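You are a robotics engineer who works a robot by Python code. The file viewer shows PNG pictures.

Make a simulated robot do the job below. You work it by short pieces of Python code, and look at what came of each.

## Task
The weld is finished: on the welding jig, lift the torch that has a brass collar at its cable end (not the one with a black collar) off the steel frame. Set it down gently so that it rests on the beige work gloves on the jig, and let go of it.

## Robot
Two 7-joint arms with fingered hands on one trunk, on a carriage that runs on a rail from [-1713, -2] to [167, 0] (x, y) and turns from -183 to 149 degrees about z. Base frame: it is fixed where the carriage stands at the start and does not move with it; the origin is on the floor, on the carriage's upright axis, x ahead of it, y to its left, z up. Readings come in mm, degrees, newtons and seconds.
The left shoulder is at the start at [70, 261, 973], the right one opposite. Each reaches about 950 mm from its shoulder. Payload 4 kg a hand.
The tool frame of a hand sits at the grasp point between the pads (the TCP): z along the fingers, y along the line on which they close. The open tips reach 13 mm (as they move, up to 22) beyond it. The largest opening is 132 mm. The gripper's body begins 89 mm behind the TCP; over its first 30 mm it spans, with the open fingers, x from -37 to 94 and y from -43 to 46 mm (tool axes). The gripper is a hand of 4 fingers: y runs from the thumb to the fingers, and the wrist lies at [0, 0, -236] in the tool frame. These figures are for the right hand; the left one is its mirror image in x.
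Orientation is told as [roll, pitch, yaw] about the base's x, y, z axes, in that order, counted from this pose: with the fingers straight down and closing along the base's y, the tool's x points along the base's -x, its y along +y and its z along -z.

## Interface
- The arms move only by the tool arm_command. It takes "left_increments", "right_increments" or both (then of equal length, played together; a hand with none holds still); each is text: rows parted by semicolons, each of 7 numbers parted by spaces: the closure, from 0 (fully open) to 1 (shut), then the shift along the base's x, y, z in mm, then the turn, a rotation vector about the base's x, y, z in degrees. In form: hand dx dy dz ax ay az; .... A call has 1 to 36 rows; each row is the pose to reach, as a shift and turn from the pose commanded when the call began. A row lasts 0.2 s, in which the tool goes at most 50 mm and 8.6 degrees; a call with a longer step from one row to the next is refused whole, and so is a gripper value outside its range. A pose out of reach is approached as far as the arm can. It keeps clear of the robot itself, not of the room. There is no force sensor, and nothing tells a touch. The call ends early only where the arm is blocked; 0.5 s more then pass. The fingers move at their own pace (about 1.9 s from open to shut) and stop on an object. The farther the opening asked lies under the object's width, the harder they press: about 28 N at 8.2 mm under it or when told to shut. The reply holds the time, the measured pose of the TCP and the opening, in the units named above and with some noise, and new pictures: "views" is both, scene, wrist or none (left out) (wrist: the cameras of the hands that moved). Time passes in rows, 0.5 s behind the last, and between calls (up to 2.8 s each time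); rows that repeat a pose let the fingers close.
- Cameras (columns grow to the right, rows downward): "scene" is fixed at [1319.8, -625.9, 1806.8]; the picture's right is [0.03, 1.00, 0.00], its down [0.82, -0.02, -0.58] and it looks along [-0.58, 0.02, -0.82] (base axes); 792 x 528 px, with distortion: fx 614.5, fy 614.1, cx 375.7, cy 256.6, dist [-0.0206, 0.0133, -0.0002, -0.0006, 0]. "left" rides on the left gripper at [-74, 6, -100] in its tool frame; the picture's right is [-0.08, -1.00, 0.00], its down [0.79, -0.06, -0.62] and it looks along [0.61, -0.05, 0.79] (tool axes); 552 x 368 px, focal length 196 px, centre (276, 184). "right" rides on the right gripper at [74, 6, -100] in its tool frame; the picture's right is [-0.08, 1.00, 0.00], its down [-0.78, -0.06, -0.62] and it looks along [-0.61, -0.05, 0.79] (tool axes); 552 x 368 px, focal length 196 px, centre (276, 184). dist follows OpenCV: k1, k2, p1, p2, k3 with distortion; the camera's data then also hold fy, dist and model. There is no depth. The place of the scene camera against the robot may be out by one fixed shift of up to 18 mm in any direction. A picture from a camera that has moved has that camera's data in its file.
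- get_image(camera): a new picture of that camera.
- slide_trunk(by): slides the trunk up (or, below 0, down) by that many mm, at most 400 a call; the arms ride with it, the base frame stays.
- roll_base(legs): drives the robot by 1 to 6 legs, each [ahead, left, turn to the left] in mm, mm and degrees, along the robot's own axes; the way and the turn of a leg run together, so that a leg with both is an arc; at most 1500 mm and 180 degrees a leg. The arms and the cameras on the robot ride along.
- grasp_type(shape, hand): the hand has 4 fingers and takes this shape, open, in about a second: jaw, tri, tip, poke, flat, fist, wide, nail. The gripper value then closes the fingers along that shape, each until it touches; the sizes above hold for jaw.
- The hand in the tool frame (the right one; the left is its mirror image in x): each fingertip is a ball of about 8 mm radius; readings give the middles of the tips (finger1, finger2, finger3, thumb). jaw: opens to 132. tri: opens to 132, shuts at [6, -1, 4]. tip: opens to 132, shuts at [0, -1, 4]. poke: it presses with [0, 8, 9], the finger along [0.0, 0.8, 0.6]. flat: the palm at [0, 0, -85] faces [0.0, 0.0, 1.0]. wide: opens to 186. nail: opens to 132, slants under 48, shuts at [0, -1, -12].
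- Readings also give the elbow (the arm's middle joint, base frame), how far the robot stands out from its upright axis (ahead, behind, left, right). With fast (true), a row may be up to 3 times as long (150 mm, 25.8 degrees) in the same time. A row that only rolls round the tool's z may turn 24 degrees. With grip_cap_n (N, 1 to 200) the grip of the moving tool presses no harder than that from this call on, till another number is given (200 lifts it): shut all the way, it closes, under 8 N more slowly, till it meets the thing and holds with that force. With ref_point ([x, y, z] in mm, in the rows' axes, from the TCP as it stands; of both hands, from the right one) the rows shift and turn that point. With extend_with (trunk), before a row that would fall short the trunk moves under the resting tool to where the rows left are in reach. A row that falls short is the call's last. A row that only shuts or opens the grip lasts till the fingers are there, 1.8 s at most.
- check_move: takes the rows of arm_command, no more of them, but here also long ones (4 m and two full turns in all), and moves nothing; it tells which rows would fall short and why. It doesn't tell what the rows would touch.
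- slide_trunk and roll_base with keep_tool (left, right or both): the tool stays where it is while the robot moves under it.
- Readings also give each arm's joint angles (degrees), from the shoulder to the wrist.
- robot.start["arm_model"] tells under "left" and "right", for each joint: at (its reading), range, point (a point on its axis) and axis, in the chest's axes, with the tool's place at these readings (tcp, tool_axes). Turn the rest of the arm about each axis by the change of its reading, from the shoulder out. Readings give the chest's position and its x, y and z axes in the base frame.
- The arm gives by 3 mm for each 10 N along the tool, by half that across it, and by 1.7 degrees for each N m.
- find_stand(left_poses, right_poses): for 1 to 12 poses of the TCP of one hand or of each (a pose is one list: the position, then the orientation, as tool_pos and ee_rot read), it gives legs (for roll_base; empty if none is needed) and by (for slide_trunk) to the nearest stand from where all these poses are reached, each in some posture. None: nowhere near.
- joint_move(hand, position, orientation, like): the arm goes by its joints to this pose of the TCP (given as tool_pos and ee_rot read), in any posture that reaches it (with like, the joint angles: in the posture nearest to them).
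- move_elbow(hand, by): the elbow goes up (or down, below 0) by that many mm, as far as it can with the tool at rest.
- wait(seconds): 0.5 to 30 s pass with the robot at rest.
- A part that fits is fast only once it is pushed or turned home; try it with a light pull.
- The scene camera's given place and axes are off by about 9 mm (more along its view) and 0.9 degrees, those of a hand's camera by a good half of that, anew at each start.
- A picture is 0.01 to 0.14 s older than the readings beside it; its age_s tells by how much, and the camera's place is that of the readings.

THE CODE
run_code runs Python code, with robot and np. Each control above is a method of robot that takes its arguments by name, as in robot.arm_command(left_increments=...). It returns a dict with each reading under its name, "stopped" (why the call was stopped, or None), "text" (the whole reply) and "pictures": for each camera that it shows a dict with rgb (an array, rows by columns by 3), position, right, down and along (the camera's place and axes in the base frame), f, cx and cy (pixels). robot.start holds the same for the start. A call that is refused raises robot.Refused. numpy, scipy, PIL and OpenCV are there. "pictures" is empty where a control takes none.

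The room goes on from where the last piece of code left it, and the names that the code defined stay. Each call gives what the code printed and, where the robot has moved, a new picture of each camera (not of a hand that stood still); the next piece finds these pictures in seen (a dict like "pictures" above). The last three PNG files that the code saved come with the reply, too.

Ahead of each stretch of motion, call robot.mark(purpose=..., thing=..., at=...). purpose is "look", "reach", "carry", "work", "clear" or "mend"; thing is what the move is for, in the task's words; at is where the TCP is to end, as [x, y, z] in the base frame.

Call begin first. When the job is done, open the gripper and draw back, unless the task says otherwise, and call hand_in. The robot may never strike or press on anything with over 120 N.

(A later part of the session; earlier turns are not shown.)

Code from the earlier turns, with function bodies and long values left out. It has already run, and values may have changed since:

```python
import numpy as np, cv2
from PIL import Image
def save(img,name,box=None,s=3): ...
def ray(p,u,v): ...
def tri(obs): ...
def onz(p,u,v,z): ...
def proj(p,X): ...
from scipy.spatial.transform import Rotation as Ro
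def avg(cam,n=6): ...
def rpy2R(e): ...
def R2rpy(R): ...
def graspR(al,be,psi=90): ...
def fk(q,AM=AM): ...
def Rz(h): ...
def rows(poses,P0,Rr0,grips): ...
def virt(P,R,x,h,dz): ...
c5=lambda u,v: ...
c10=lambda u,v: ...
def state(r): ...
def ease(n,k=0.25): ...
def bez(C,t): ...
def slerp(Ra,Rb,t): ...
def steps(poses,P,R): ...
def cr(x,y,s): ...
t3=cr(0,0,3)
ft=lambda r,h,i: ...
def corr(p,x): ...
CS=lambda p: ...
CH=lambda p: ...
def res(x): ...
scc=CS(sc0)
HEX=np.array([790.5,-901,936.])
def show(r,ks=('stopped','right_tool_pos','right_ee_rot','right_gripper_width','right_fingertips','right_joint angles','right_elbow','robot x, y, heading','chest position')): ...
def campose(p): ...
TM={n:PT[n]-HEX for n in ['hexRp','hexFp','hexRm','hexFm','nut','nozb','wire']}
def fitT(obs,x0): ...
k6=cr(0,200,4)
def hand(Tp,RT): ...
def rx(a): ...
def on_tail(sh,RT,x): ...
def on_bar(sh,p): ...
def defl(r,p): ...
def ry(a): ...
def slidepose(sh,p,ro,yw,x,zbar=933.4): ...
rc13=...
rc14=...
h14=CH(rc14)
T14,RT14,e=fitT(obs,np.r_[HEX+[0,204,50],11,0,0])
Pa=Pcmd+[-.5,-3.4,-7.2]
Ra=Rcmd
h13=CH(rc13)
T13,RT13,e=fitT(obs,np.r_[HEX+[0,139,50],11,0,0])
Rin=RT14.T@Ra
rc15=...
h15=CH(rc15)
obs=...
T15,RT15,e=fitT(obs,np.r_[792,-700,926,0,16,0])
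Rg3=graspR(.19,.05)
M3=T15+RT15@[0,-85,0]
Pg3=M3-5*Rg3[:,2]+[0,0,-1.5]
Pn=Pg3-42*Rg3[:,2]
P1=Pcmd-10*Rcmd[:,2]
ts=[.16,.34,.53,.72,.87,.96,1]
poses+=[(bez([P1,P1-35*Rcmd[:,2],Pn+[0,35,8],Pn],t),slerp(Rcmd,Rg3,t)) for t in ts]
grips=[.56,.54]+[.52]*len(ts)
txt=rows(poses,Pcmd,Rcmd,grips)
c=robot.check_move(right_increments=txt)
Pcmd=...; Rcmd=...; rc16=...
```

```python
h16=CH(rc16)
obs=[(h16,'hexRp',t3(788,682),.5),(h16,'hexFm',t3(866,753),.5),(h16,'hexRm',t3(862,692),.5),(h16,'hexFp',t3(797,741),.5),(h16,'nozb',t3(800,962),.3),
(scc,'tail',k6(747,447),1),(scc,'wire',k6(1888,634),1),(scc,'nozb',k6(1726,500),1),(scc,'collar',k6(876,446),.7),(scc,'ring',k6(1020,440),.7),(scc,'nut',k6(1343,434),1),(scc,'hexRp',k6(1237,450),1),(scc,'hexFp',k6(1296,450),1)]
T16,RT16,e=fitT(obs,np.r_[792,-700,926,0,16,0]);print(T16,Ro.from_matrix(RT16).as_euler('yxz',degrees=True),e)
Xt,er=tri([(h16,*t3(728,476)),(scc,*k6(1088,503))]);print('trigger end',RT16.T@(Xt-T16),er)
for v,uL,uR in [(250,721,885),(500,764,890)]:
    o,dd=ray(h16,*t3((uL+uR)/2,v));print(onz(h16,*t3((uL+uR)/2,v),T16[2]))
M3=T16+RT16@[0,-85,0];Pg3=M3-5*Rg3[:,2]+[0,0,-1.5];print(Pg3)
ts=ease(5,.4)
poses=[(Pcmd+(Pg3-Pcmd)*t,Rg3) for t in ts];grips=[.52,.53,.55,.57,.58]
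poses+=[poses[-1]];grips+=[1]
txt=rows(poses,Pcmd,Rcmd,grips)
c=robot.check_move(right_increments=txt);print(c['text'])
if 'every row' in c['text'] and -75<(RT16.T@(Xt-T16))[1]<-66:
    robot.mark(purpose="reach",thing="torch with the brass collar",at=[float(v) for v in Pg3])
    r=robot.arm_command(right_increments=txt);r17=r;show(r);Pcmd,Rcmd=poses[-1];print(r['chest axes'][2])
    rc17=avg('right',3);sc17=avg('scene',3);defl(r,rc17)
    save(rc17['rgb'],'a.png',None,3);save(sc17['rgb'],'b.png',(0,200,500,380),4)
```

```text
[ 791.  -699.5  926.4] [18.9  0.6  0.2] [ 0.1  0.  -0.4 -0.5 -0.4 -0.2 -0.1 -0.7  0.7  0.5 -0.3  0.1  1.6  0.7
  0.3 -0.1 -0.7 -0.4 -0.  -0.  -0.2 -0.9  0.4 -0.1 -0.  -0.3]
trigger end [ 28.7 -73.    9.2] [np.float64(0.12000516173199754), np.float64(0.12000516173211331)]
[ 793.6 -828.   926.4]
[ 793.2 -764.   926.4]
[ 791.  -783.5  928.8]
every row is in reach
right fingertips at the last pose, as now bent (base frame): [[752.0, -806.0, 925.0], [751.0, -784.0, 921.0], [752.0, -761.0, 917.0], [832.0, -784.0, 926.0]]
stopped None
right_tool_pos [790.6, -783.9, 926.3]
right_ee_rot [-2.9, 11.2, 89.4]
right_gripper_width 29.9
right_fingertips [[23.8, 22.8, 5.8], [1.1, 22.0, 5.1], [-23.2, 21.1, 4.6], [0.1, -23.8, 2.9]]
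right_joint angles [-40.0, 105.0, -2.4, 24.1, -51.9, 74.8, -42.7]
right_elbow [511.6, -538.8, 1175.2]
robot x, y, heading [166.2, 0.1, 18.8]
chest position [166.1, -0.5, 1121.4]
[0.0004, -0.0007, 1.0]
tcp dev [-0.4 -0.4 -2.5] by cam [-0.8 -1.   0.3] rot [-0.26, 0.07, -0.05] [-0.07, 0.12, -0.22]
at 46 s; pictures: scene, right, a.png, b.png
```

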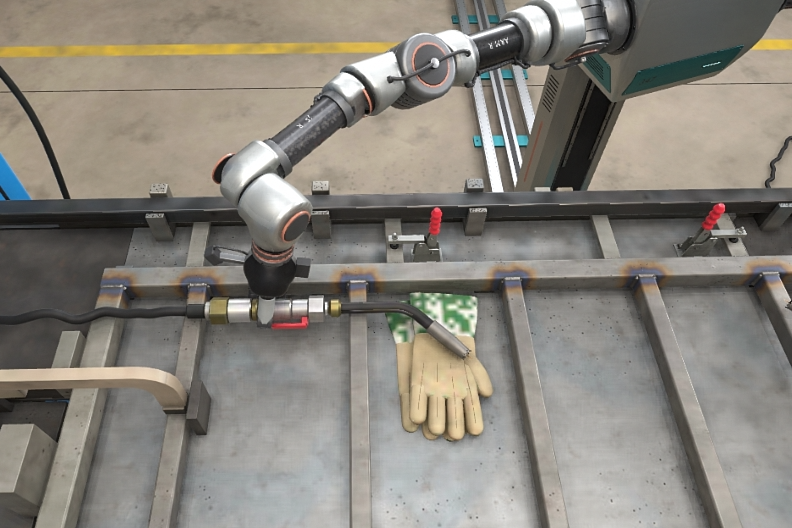

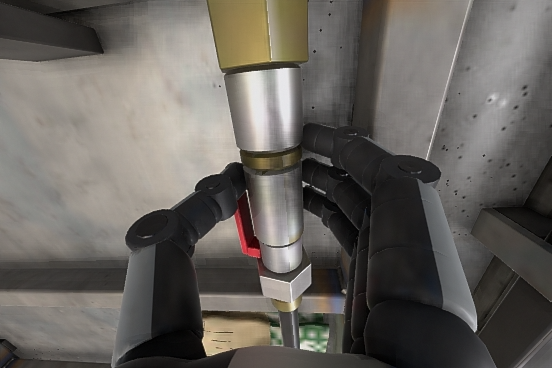

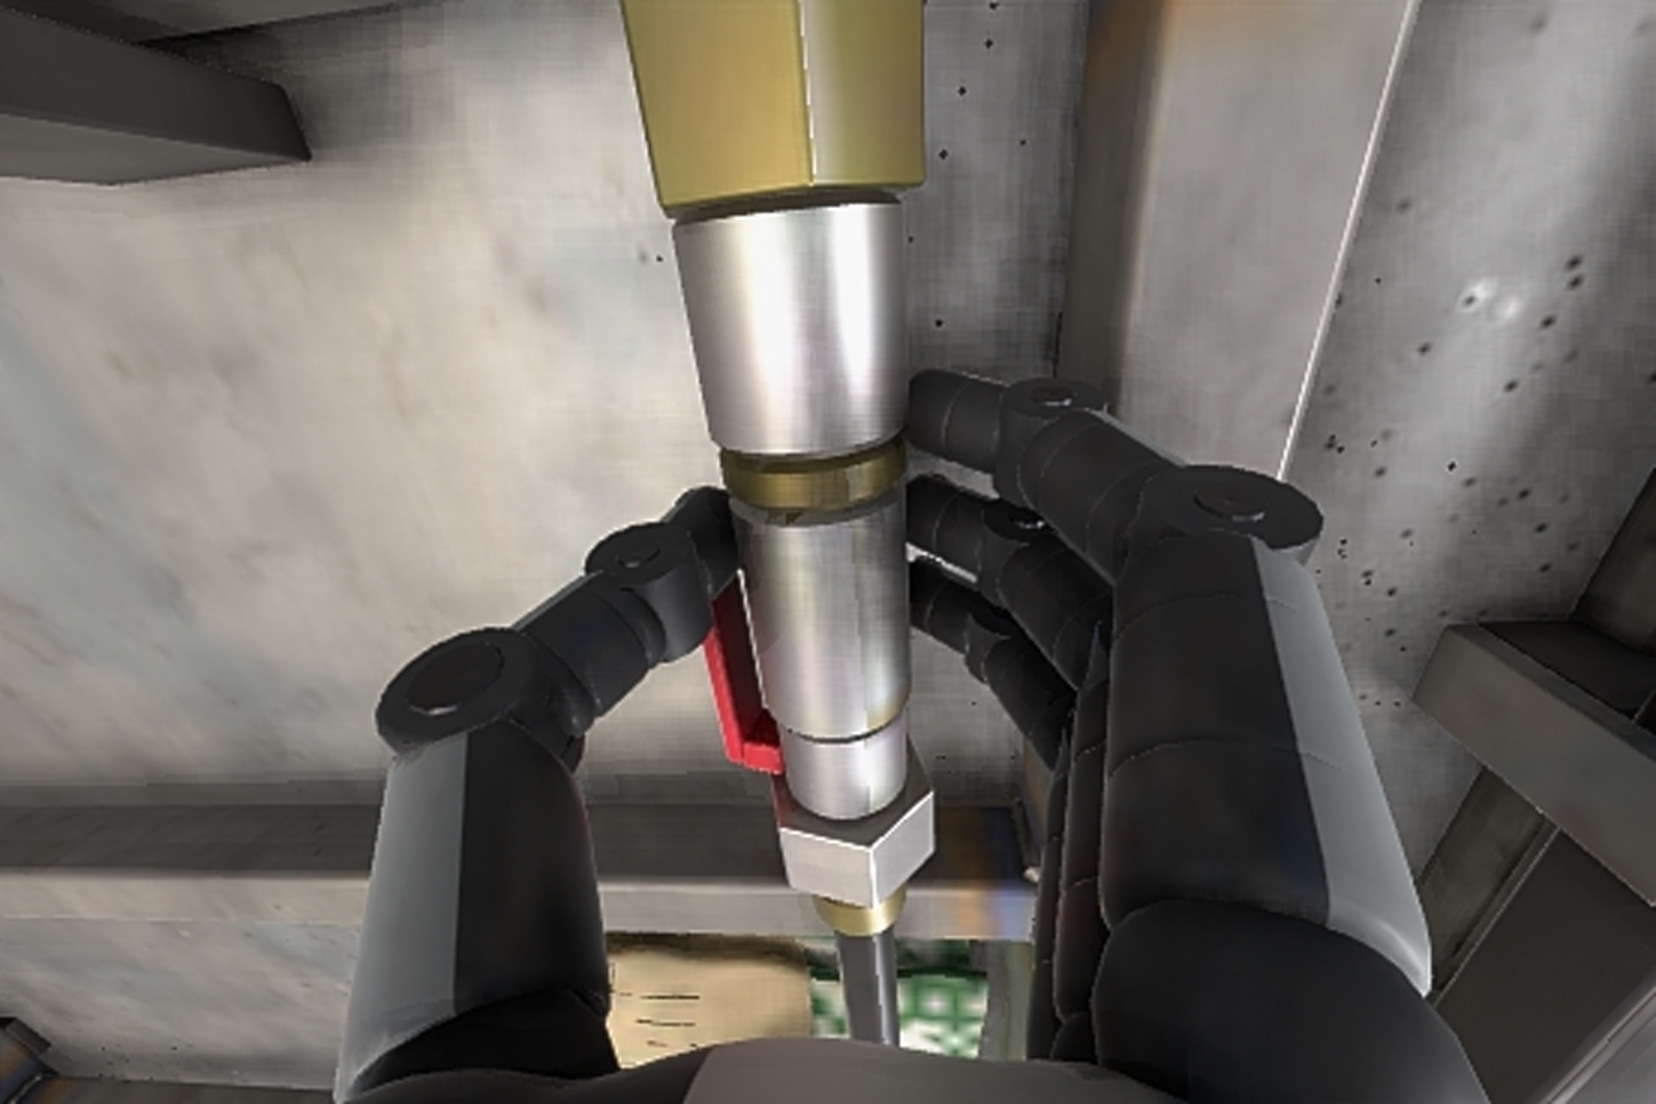

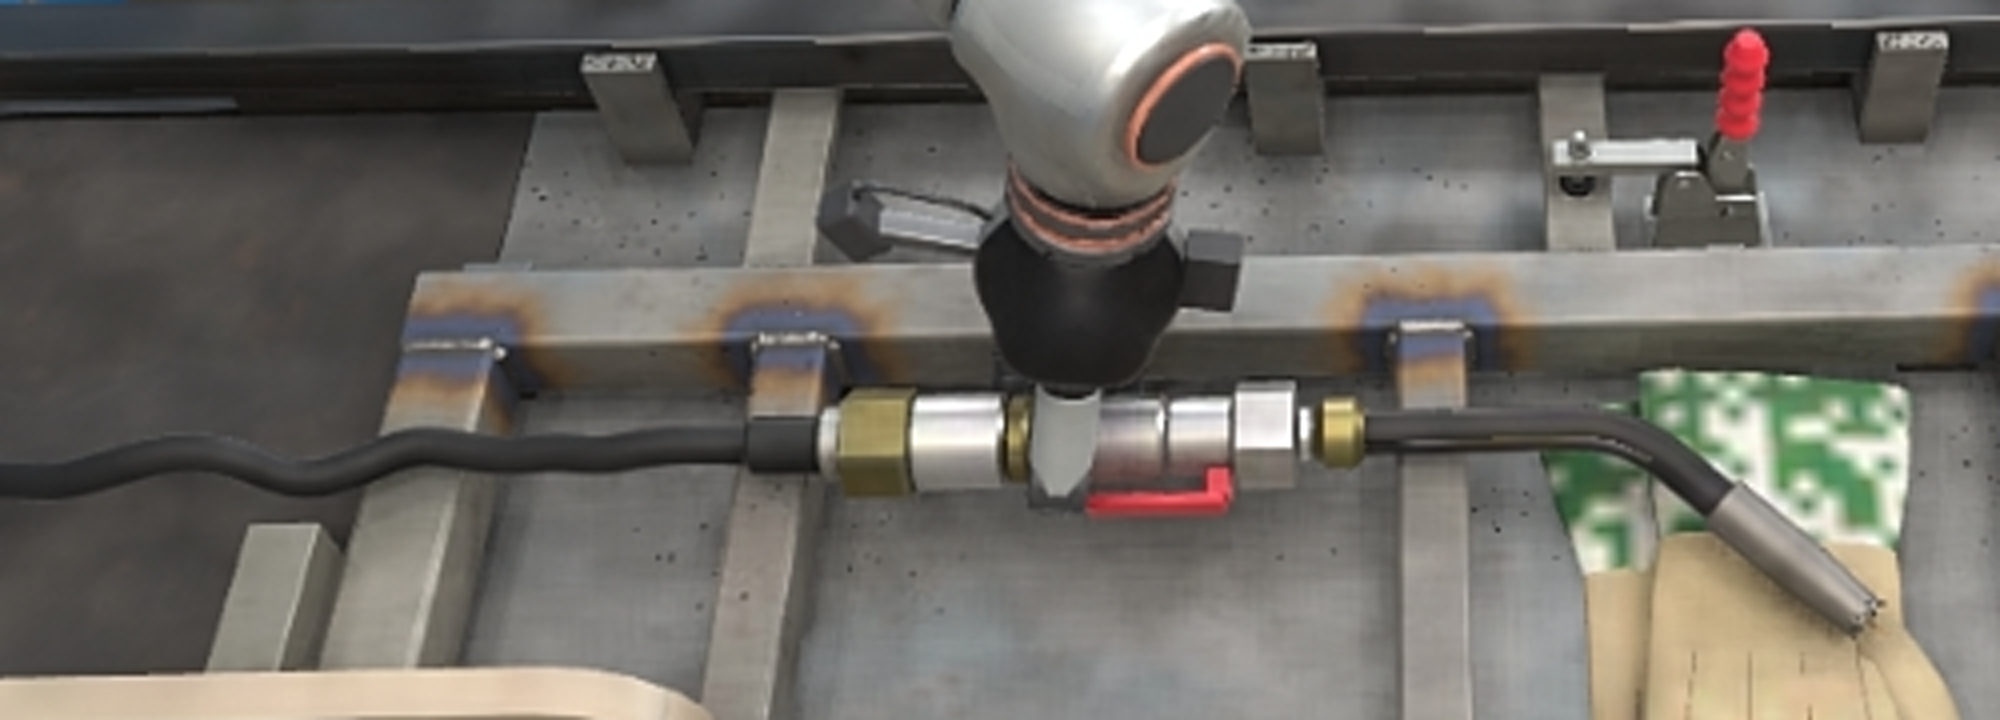

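```python
T17=T16+[-1,-.7,0];RT17=RT16
pin=RT17.T@(Pcmd+[-.6,-.7,-.8]-T17);Rin=RT17.T@Rcmd;print(pin)
poses=[]
for y,z,ro,k in [(-700,928,18,.5),(-699,935,16,1),(-697,948,13,1),(-693,962,10,1),(-687,973,8,1),(-682,978,7,1)]:
    RT=rx(.6)@ry(ro);Tp=np.array([790.5,y,z]);P,R=hand(Tp,RT);poses.append((P+np.array([.5,3.4,7])*k,R))
print(steps(poses,Pcmd,Rcmd))
txt=rows(poses,Pcmd,Rcmd,[1]*len(poses))
c=robot.check_move(right_increments=txt);print(c['text'])
if 'every row' in c['text']:
    robot.mark(purpose="carry",thing="torch with the brass collar",at=[905,-505,918])
    r=robot.arm_command(right_increments=txt);r18=r;show(r);Pcmd,Rcmd=poses[-1];print(r['chest axes'][2])
    rc18=avg('right',3);sc18=avg('scene',3);defl(r,rc18)
    save(rc18['rgb'],'a.png',None,3);save(sc18['rgb'],'b.png',(0,200,500,380),4)
```

```text
[ -0.7 -84.    2.5]
[14.6  3. ]
every row is in reach
right fingertips at the last pose, as now bent (base frame): [[768.0, -785.0, 979.0], [770.0, -763.0, 975.0], [772.0, -740.0, 971.0], [814.0, -763.0, 989.0]]
stopped None
right_tool_pos [789.1, -762.1, 987.2]
right_ee_rot [-15.0, 10.5, 86.9]
right_gripper_width 9.7
right_fingertips [[22.7, 11.8, 3.1], [-0.1, 12.8, 4.6], [-22.5, 10.1, 3.5], [0.4, -8.7, 1.7]]
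right_joint angles [17.3, 104.8, -33.4, 45.1, -70.7, 71.2, -30.7]
right_elbow [435.4, -566.0, 1206.8]
robot x, y, heading [166.3, 0.0, 18.8]
chest position [165.9, -0.5, 1121.5]
[0.0001, -0.0007, 1.0]
tcp dev [-1.5  0.5  0.5] by cam [0.  0.2 1.4] rot [0.05, 0.05, 0.04] [0.3, 0.19, -0.03]
at 48 s; pictures: scene, right, a.png, b.png
```

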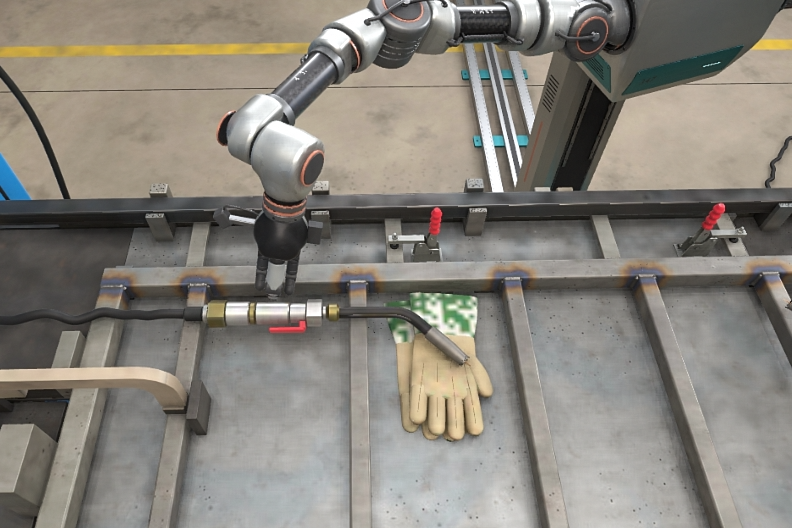

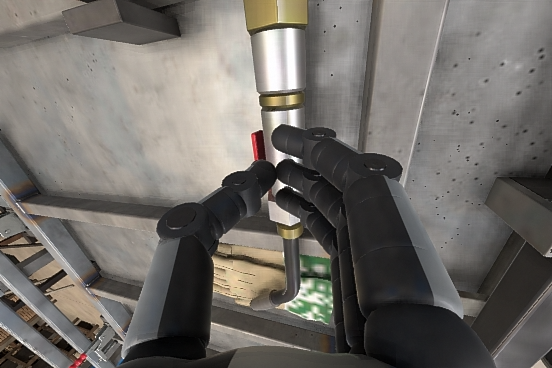

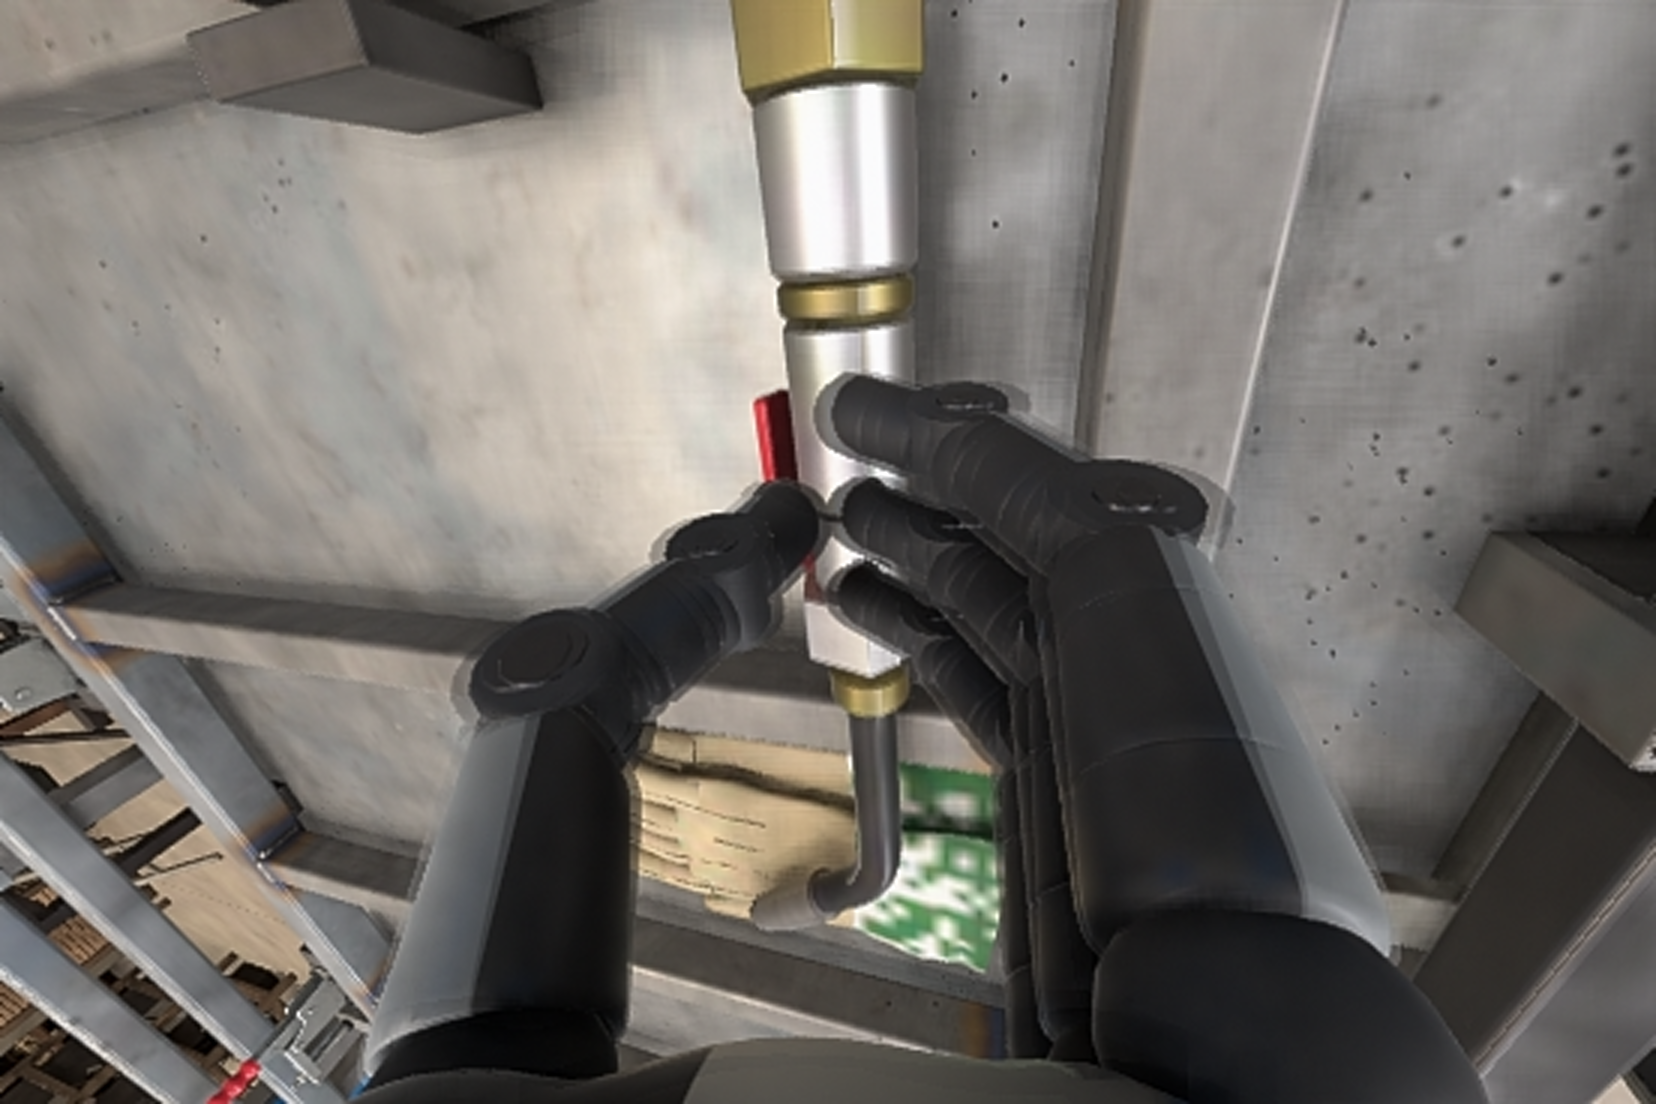

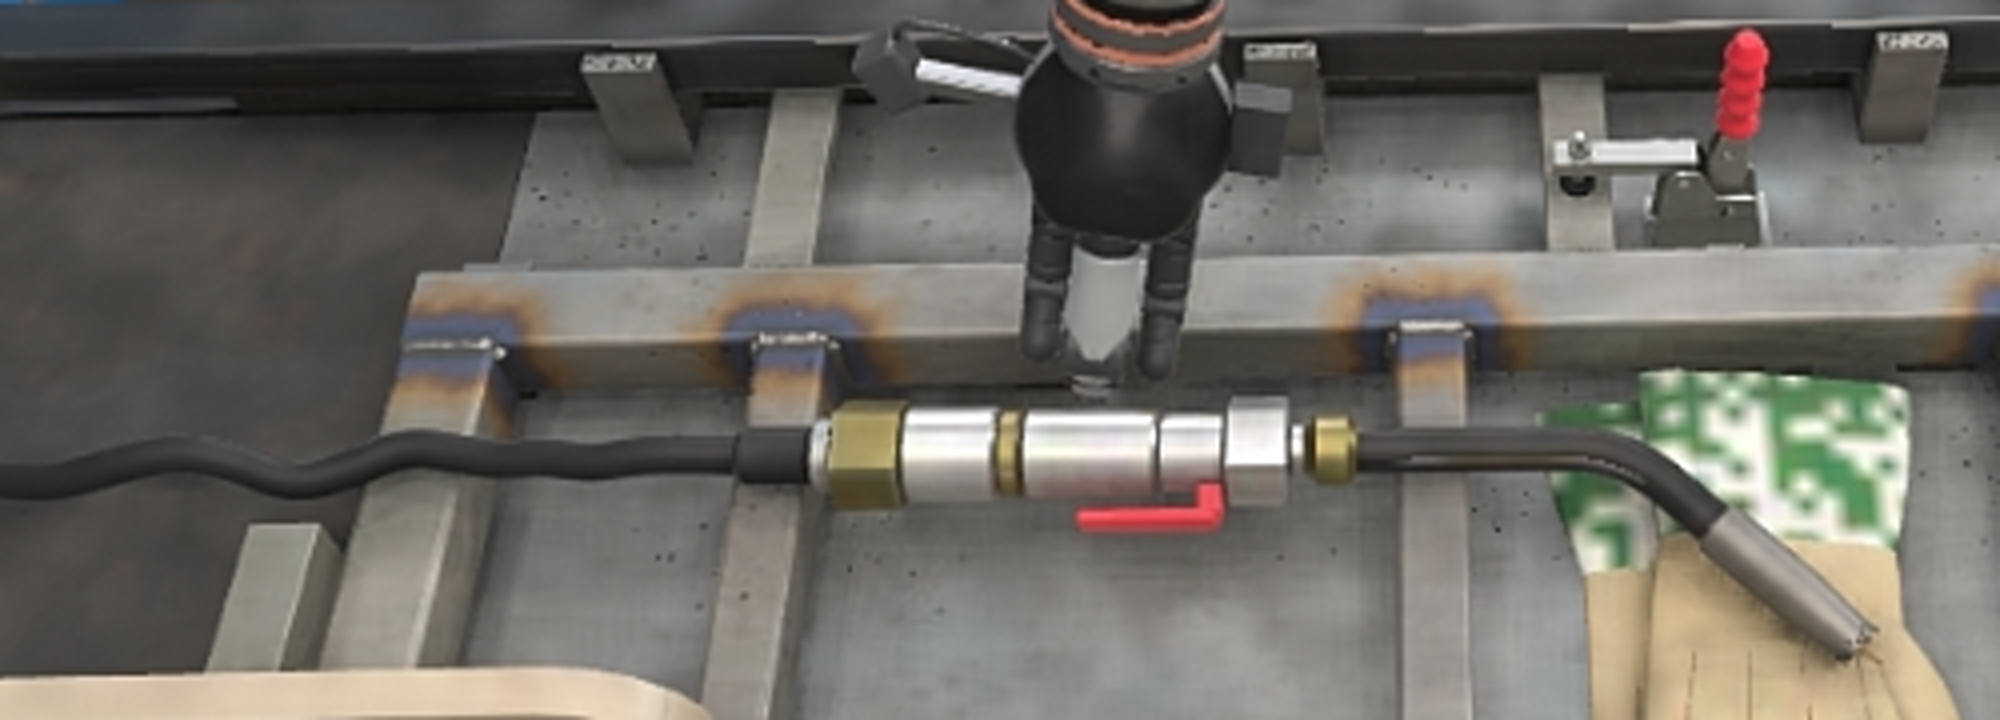

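```python
from scipy.optimize import linprog
# frame: b (trigger side), a (nose), u (up); the hand leans by sig (about a) and al (toward the tail)
def geom(sm,nm,al,sig,kinds,hook=()):
    sg=np.radians(sig);c=np.array([np.cos(sg),0,np.sin(sg)]);n=np.array([-np.sin(sg),0,np.cos(sg)]);a=np.array([0,1.,0]);C=[]
    for i,(x,k) in enumerate(zip([23,0,-23,0],kinds)):
        side=-1 if i<3 else 1;s=sm-x*np.sqrt(1-al*al);ni=nm+x*al
        if k[0]=='cyl':
            th=np.arcsin(np.clip(ni/(k[1]+7),-.99,.99));th=max(th,np.radians(-36 if i<3 else -18))
            e=side*c*np.cos(th)+n*np.sin(th);p=e*k[1]+a*s
        else:
            th=np.radians(k[2]);e=side*c*np.cos(th)+n*np.sin(th);p=side*c*k[1]+n*ni+a*s
        C.append((i,p,-e))
        if i in hook:
            h=-(e*.45-a*.89);C.append((i,p+a*7+e*4,h/np.linalg.norm(h)))
    return C,c
def cap(G,mu,wr,tors=3.,var=.3):
    C,c=G;cols=[];own=[]
    for i,p,nn in C:
        t1=np.cross(nn,[0.3,1,0.2]);t1/=np.linalg.norm(t1);t2=np.cross(nn,t1)
        for el in (-90,-45,0,45,90):
            for az in (np.arange(0,360,30) if abs(el)<90 else [0]):
                f=nn+mu*np.cos(np.radians(el))*(t1*np.cos(np.radians(az))+t2*np.sin(np.radians(az)))
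                cols.append(np.r_[f,np.cross(p,f)+tors*np.sin(np.radians(el))*nn]);own.append(i)
    A=np.array(cols).T;own=np.array(own);cl=np.array([(A[:3].T@c)*(own==i)*(1 if i<3 else -1) for i in range(4)])
    Aeq=np.vstack([np.c_[A,wr],np.r_[cl.sum(0),0]]);beq=np.r_[np.zeros(6),56]
    m=cl[:3].mean(0);Aub=[np.r_[cl[i]-m*(1+var),0] for i in range(3)]+[np.r_[m*(1-var)-cl[i],0] for i in range(3)]
    s=linprog(np.r_[np.zeros(A.shape[1]),-1],A_ub=np.array(Aub),b_ub=np.zeros(6),A_eq=Aeq,b_eq=beq,bounds=(0,None))
    return s.x[-1] if s.status==0 else (np.inf if s.status==3 else 0)
def load(se,T=.4,ang=0):
    f=np.array([0,0,-1.]);t=T*np.array([np.sin(np.radians(ang)),-np.cos(np.radians(ang)),0])
    return np.r_[f+t,np.cross([6,se,0],f)+np.cross([0,-215,0],t)]
cy=lambda r:('cyl',r);fl=lambda th=0:('flat',19.7,th)
GS={'E1 nut':geom(24.5,-3,.34,20,[fl(-10),cy(14),cy(9.5),cy(14)]),
'E2 hex':geom(5,-2,.33,27,[cy(16.2),fl(),cy(13),fl()],hook=(0,)),
'E3 barrel':geom(-85,-1.5,.19,8,[cy(17)]*4),
'hex a0':geom(3,-4,0,25,[cy(16.2),fl(),cy(13),fl()],hook=(0,)),
'hex a-.2':geom(3,-5,-.2,25,[cy(16.2),fl(),cy(13),fl()],hook=(0,)),
'-21 s40':geom(-21,-5,0,40,[cy(17),cy(16.2),fl(-25),cy(16.2)],hook=(1,3)),
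'-45 s40':geom(-45,-5.5,0,40,[cy(17)]*4),
'-85 deep':geom(-85,-12,.1,5,[cy(17)]*4)}
for mu in (.4,.6,1.):
    print('mu',mu,' s_eff -20 -35 -50 -65 -80 | lateral pull .2')
    for k,G in GS.items():print('  %-10s'%k,np.array([cap(G,mu,load(se)) for se in (-20,-35,-50,-65,-80)]),np.array([cap(G,mu,load(se,.2,70)) for se in (-20,-50,-80)]))
```

```text
mu 0.4  s_eff -20 -35 -50 -65 -80 | lateral pull .2
  E1 nut     [2.1 1.5 1.1 0.9 0.8] [1.4 0.9 0.7]
  E2 hex     [6.7 4.2 3.  2.3 1.9] [4.3 2.4 1.7]
  E3 barrel  [ 6.3  8.1 11.6 17.5 18.3] [ 6.3 10.9 16.2]
  hex a0     [12.9  8.   5.6  4.3  3.5] [7.3 4.2 2.9]
  hex a-.2   [17.  11.1  7.7  5.8  4.7] [9.8 6.  4.1]
  -21 s40    [33.9 22.2  9.4  5.4  3.8] [9.9 4.5 2.6]
  -45 s40    [15.2 27.5 26.5 16.8  8.5] [12.1 10.1  5. ]
  -85 deep   [ 0.   0.   0.  14.  37.3] [ 0.   0.  12.2]
mu 0.6  s_eff -20 -35 -50 -65 -80 | lateral pull .2
  E1 nut     [4.2 3.1 2.4 2.  1.7] [3.2 2.1 1.5]
  E2 hex     [10.5  6.2  4.4  3.5  2.8] [6.7 3.6 2.5]
  E3 barrel  [ 8.2 10.7 15.3 24.5 25.9] [ 8.3 14.2 22.2]
  hex a0     [18.6 11.1  7.7  5.9  4.8] [10.7  5.9  4. ]
  hex a-.2   [24.4 15.3 10.8  8.2  6.5] [14.1  8.2  5.6]
  -21 s40    [46.9 34.6 15.4  9.4  6.7] [16.3  8.1  4.7]
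  -45 s40    [21.9 34.  32.6 23.9 13.4] [16.1 15.1  8. ]
  -85 deep   [ 4.3  6.1 10.3 27.5 48.7] [ 4.3  9.6 22.9]
mu 1.0  s_eff -20 -35 -50 -65 -80 | lateral pull .2
  E1 nut     [7.7 5.6 4.4 3.6 3. ] [5.9 3.8 2.8]
  E2 hex     [20.9 11.8  8.2  6.3  5.1] [13.6  6.8  4.5]
  E3 barrel  [12.8 16.8 24.2 40.3 40.9] [12.6 22.1 34.7]
  hex a0     [33.2 19.2 12.9  9.7  7.8] [20.5 10.2  6.7]
  hex a-.2   [36.1 26.8 18.7 14.1 11.2] [26.6 14.2  9.4]
  -21 s40    [78.  71.9 32.2 19.1 13.5] [28.9 15.7  9.8]
  -45 s40    [39.5 44.9 42.8 35.1 22.7] [23.4 26.2 13.8]
  -85 deep   [ 8.6 12.  19.9 51.9 75.9] [ 8.3 17.8 38.7]
at 48 s; pictures: none, as the robot has not moved
```

```python
def hexg(sm,nm,al,sig,hk=(0,)): return geom(sm,nm,al,sig,[cy(16.2),fl(),cy(13),fl()],hook=hk)
GS={'E2':GS['E2 hex'],'E3':GS['E3 barrel']}
for sm,nm,al,hk in [(2,0,-.2,(0,)),(2,-3,-.1,(0,)),(2,-3,-.2,(0,)),(-1.5,0,-.2,(2,)),(-1.5,-2,-.1,(2,)),(-1.5,-2,-.2,(2,)),(-1.5,-2,-.3,(2,)),(-1.5,-5,-.1,(2,)),(-1.5,-2,-.2,())]:GS[str((sm,nm,al,hk))]=hexg(sm,nm,al,22,hk)
for mu in (.6,1.):
    print('mu',mu,' s_eff -10 -20 -30 -45 | lateral pull .2 | no pull')
    for k,G in GS.items():print('  %-26s'%k,np.array([cap(G,mu,load(se)) for se in (-10,-20,-30,-45)]),np.array([cap(G,mu,load(se,.2,62)) for se in (-10,-20,-30,-45)]),np.array([cap(G,mu,load(se,0)) for se in (-20,-45)]))
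rc18=avg('right',2);sc18=avg('scene',3);h18=CH(rc18)
obs=[(h18,'hexFm',t3(868,677),.5),(h18,'hexFp',t3(810,660),.5),(h18,'nozb',t3(817,893),.3),
(scc,'tail',k6(737,456),1),(scc,'wire',k6(1881,665),1),(scc,'nozb',k6(1713,530),1),(scc,'collar',k6(867,455),.7),(scc,'ring',k6(1008,453),.7),(scc,'nut',k6(1333,450),1),(scc,'hexRp',k6(1227,464),1),(scc,'hexFp',k6(1286,464),1),(scc,'hexRm',k6(1227,408),1),(scc,'hexFm',k6(1286,408),1)]
T18,RT18,e=fitT(obs,np.r_[796,-703,926,0,19,0]);print(T18,Ro.from_matrix(RT18).as_euler('yxz',degrees=True),e,T18+RT18@TM['tail'])
save(rc18['rgb'],'a.png',(200,130,360,330),6)
```

```text
mu 0.6  s_eff -10 -20 -30 -45 | lateral pull .2 | no pull
  E2                         [17.7 10.5  7.2  4.9] [9.7 6.9 5.3 4. ] [10.1  4.8]
  E3                         [ 7.1  8.2  9.8 13.4] [ 7.2  8.3  9.8 12.9] [ 8.2 13.4]
  (2, 0, -0.2, (0,))         [24.9 22.6 18.2 13. ] [17.6 15.7 13.   9.8] [23.3 12.7]
  (2, -3, -0.1, (0,))        [25.  21.9 16.  10.7] [17.1 14.  11.1  8.2] [22.7 10.9]
  (2, -3, -0.2, (0,))        [26.1 24.  18.5 12.8] [17.7 15.7 13.   9.7] [25.1 13.2]
  (-1.5, 0, -0.2, (2,))      [25.8 24.8 21.9 15.5] [18.4 17.4 16.  12.9] [25.4 14.9]
  (-1.5, -2, -0.1, (2,))     [26.  24.3 19.9 13.7] [18.3 16.9 15.2 11.7] [24.9 13.2]
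  (-1.5, -2, -0.2, (2,))     [26.4 25.5 22.6 16.3] [19.  18.4 17.3 14.1] [26.3 15.7]
  (-1.5, -2, -0.3, (2,))     [26.9 26.6 24.1 19.1] [19.1 19.6 19.2 16.7] [27.5 18.6]
  (-1.5, -5, -0.1, (2,))     [27.  25.5 21.3 14.3] [19.1 18.3 17.  13. ] [26.4 14. ]
  (-1.5, -2, -0.2, ())       [25.7 24.3 20.2 14. ] [15.9 14.4 12.7  9.9] [25.5 14.2]
mu 1.0  s_eff -10 -20 -30 -45 | lateral pull .2 | no pull
  E2                         [33.  20.9 13.8  9.2] [20.4 13.9 10.4  7.5] [19.5  8.9]
  E3                         [11.  12.8 15.2 21.1] [10.9 12.6 15.  20.2] [12.8 21. ]
  (2, 0, -0.2, (0,))         [37.9 35.  31.1 22.7] [29.4 29.1 26.  18.9] [36.1 22.3]
  (2, -3, -0.1, (0,))        [38.5 35.4 27.7 18.1] [29.3 26.2 20.1 14.3] [36.9 18.1]
  (2, -3, -0.2, (0,))        [39.7 36.6 31.6 21.9] [29.7 29.2 23.8 17.2] [38.7 22.3]
  (-1.5, 0, -0.2, (2,))      [39.6 38.1 34.4 27. ] [28.2 28.1 27.  22.1] [38.9 26.1]
  (-1.5, -2, -0.1, (2,))     [39.8 37.6 33.  24.5] [28.4 27.8 26.4 20.9] [38.6 23.7]
  (-1.5, -2, -0.2, (2,))     [40.6 39.  35.1 29.2] [28.8 29.5 29.2 25.1] [40.3 28.7]
  (-1.5, -2, -0.3, (2,))     [41.1 40.1 36.5 31.7] [29.  30.4 31.3 30.4] [41.5 34.2]
  (-1.5, -5, -0.1, (2,))     [41.6 38.8 34.6 27.5] [29.2 29.9 29.4 24.8] [40.9 26.8]
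  (-1.5, -2, -0.2, ())       [38.5 37.  32.5 22.9] [25.2 23.7 20.4 15.9] [38.6 23.3]
[ 799.3 -703.3  926.8] [16.1  0.6 -1.1] [ 0.4 -0.7 -0.1 -0.7  0.   0.6 -0.4 -0.5  1.1  0.5  1.4 -1.1 -1.  -0.3
  0.2 -0.2 -0.1 -0.3  0.1 -0.  -0.3  0.1 -0.   0.5  0.1  0.6] [ 795.2 -918.2  924.6]
at 48 s; pictures: a.png
```

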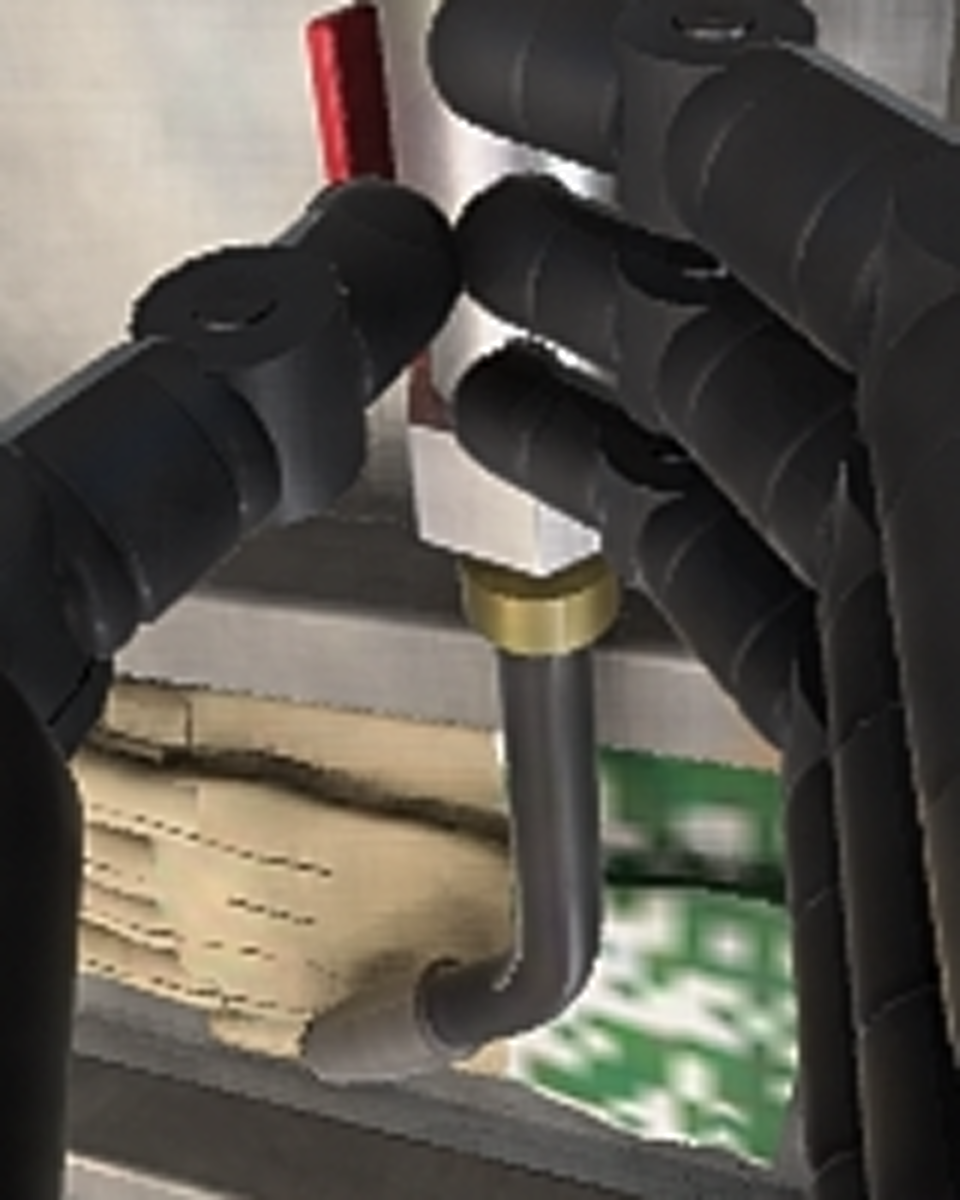

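```python
c6=cr(200,130,6)
obs=[(h18,'hexFm',c6(540,575),.7),(h18,'hexFp',c6(420,537),.7),(h18,'hexRp',c6(410,427),.7),(h18,'nozb',c6(452,1008),.3)]+obs[3:]
T18,RT18,e=fitT(obs,np.r_[796,-703,926,0,19,0]);eu=Ro.from_matrix(RT18).as_euler('yxz',degrees=True);print(T18,eu,e)
B=Rz(eu[2])@rx(eu[1]);sig=np.radians(30-(eu[0]-3.5)-1.5);al=-.22
Rg4=B@graspR(al,np.sqrt(1-al*al)*np.sin(sig));nd=B@np.array([-np.sin(sig),0,np.cos(sig)])
Pg4=T18+B@[0,-1,0]-1*nd-4.8*Rg4[:,2];print(Pg4,R2rpy(Rg4),np.hypot(*((Pg4-236*Rg4[:,2])[:2]-[166,0])))
ts=ease(13,.3)
poses=[(bez([Pcmd,Pcmd+[0,40,12],Pg4+70*nd,Pg4],t),slerp(Rcmd,Rg4,min(1,t*1.3))) for t in ts]
grips=[.5]*10+[.52,.54,.55]
print(steps(poses,Pcmd,Rcmd))
for i,((P,R),g) in enumerate(zip(poses,grips)):
    hh=min(8+66*(1-g),8+7*(i+1));print(P,[np.round(P+R@np.array(X)).tolist() for X in ([23,hh,5],[-23,hh,5],[0,-hh,4])])
txt=rows(poses,Pcmd,Rcmd,grips)
c=robot.check_move(right_increments=txt);print(c['text'])
```

```text
[ 799.2 -703.1  926.9] [16.3  0.1 -0.8] [ 0.2 -0.9 -0.1 -0.4 -0.3 -0.6 -0.6  0.3 -0.7 -0.6  1.1  0.3  1.5 -1.2
 -1.1 -0.4  0.2 -0.3  0.  -0.4  0.3 -0.1 -0.   0.1  0.2  0.4  0.3  0.5]
[ 798.2 -705.1  930.5] [-16.1 -12.4  92.7] 946.7052322082462
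[13.5  3.3]
[ 790.6 -760.5  987.3] [[776.0, -784.0, 983.0], [779.0, -739.0, 975.0], [806.0, -761.0, 987.0]]
[ 790.5 -755.3  988.8] [[769.0, -779.0, 982.0], [772.0, -733.0, 975.0], [813.0, -756.0, 991.0]]
[ 790.1 -747.8  990.7] [[763.0, -771.0, 981.0], [764.0, -725.0, 976.0], [819.0, -748.0, 994.0]]
[ 789.3 -738.4  992.3] [[755.0, -761.0, 980.0], [756.0, -716.0, 977.0], [825.0, -739.0, 998.0]]
[ 788.3 -729.5  992.4] [[750.0, -752.0, 977.0], [750.0, -706.0, 977.0], [829.0, -730.0, 999.0]]
[ 787.5 -722.   990.3] [[749.0, -744.0, 974.0], [749.0, -698.0, 976.0], [828.0, -722.0, 997.0]]
[ 787.2 -716.   985.7] [[749.0, -738.0, 968.0], [749.0, -692.0, 972.0], [828.0, -716.0, 993.0]]
[ 787.7 -711.3  978.1] [[750.0, -733.0, 959.0], [749.0, -687.0, 966.0], [828.0, -711.0, 985.0]]
[ 789.4 -707.9  967.1] [[752.0, -729.0, 946.0], [750.0, -684.0, 956.0], [830.0, -708.0, 974.0]]
[ 792.1 -706.   954. ] [[755.0, -727.0, 933.0], [753.0, -682.0, 943.0], [833.0, -706.0, 961.0]]
[ 794.9 -705.3  942.4] [[759.0, -726.0, 922.0], [757.0, -681.0, 932.0], [834.0, -705.0, 949.0]]
[ 797.2 -705.1  934.1] [[763.0, -726.0, 914.0], [761.0, -681.0, 924.0], [835.0, -705.0, 941.0]]
[ 798.2 -705.1  930.5] [[764.0, -726.0, 911.0], [762.0, -681.0, 920.0], [836.0, -705.0, 937.0]]
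every row is in reach
right fingertips at the last pose, as now bent (base frame): [[794.0, -725.0, 917.0], [792.0, -703.0, 922.0], [792.0, -681.0, 928.0], [807.0, -704.0, 928.0]]
at 48 s; pictures: scene
```

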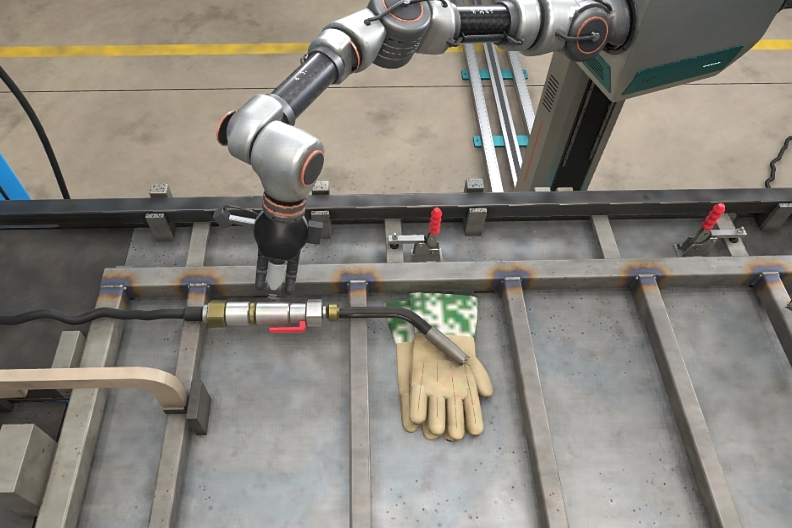

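```python
robot.mark(purpose="mend",thing="torch with the brass collar",at=[float(v) for v in Pg4])
r=robot.arm_command(right_increments=txt);r19=r;show(r);Pcmd,Rcmd=poses[-1];print(r['chest axes'][2])
rc19=avg('right',3);sc19=avg('scene',3);defl(r,rc19)
h19=CH(rc19)
im=cv2.resize(rc19['rgb'],None,fx=3,fy=3,interpolation=cv2.INTER_CUBIC)
for n in ['hexRp','hexFp','hexRm','hexFm','nut']:
    uv=proj(h19,T18+RT18@TM[n])*3+1.5;cv2.circle(im,(int(uv[0]),int(uv[1])),4,(0,255,0),-1);print(n,uv)
Image.fromarray(im).save('a.png');save(sc19['rgb'],'b.png',(230,240,400,350),8)
```

```text
stopped None
right_tool_pos [798.3, -704.6, 930.0]
right_ee_rot [-16.4, -12.2, 92.5]
right_gripper_width 59.4
right_fingertips [[23.2, 37.6, 4.7], [-0.1, 38.4, 4.6], [-22.6, 37.5, 4.9], [0.5, -39.3, 4.2]]
right_joint angles [18.2, 93.2, -26.6, 33.4, -61.4, 83.8, -41.5]
right_elbow [456.9, -568.4, 1137.4]
robot x, y, heading [166.2, 0.1, 18.8]
chest position [164.7, -0.1, 1122.3]
[0.0, 0.0, 1.0]
tcp dev [ 0.1  0.5 -0.5] by cam [ 0.3 -0.   1.4] rot [-0.15, -0.29, -0.21] [0.05, -0.0, -0.14]
hexRp [719.4 529. ]
hexFp [743.  594.4]
hexRm [823.5 562.4]
hexFm [833.7 630.8]
nut [837.7 594.6]
at 51 s; pictures: scene, right, a.png, b.png
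```

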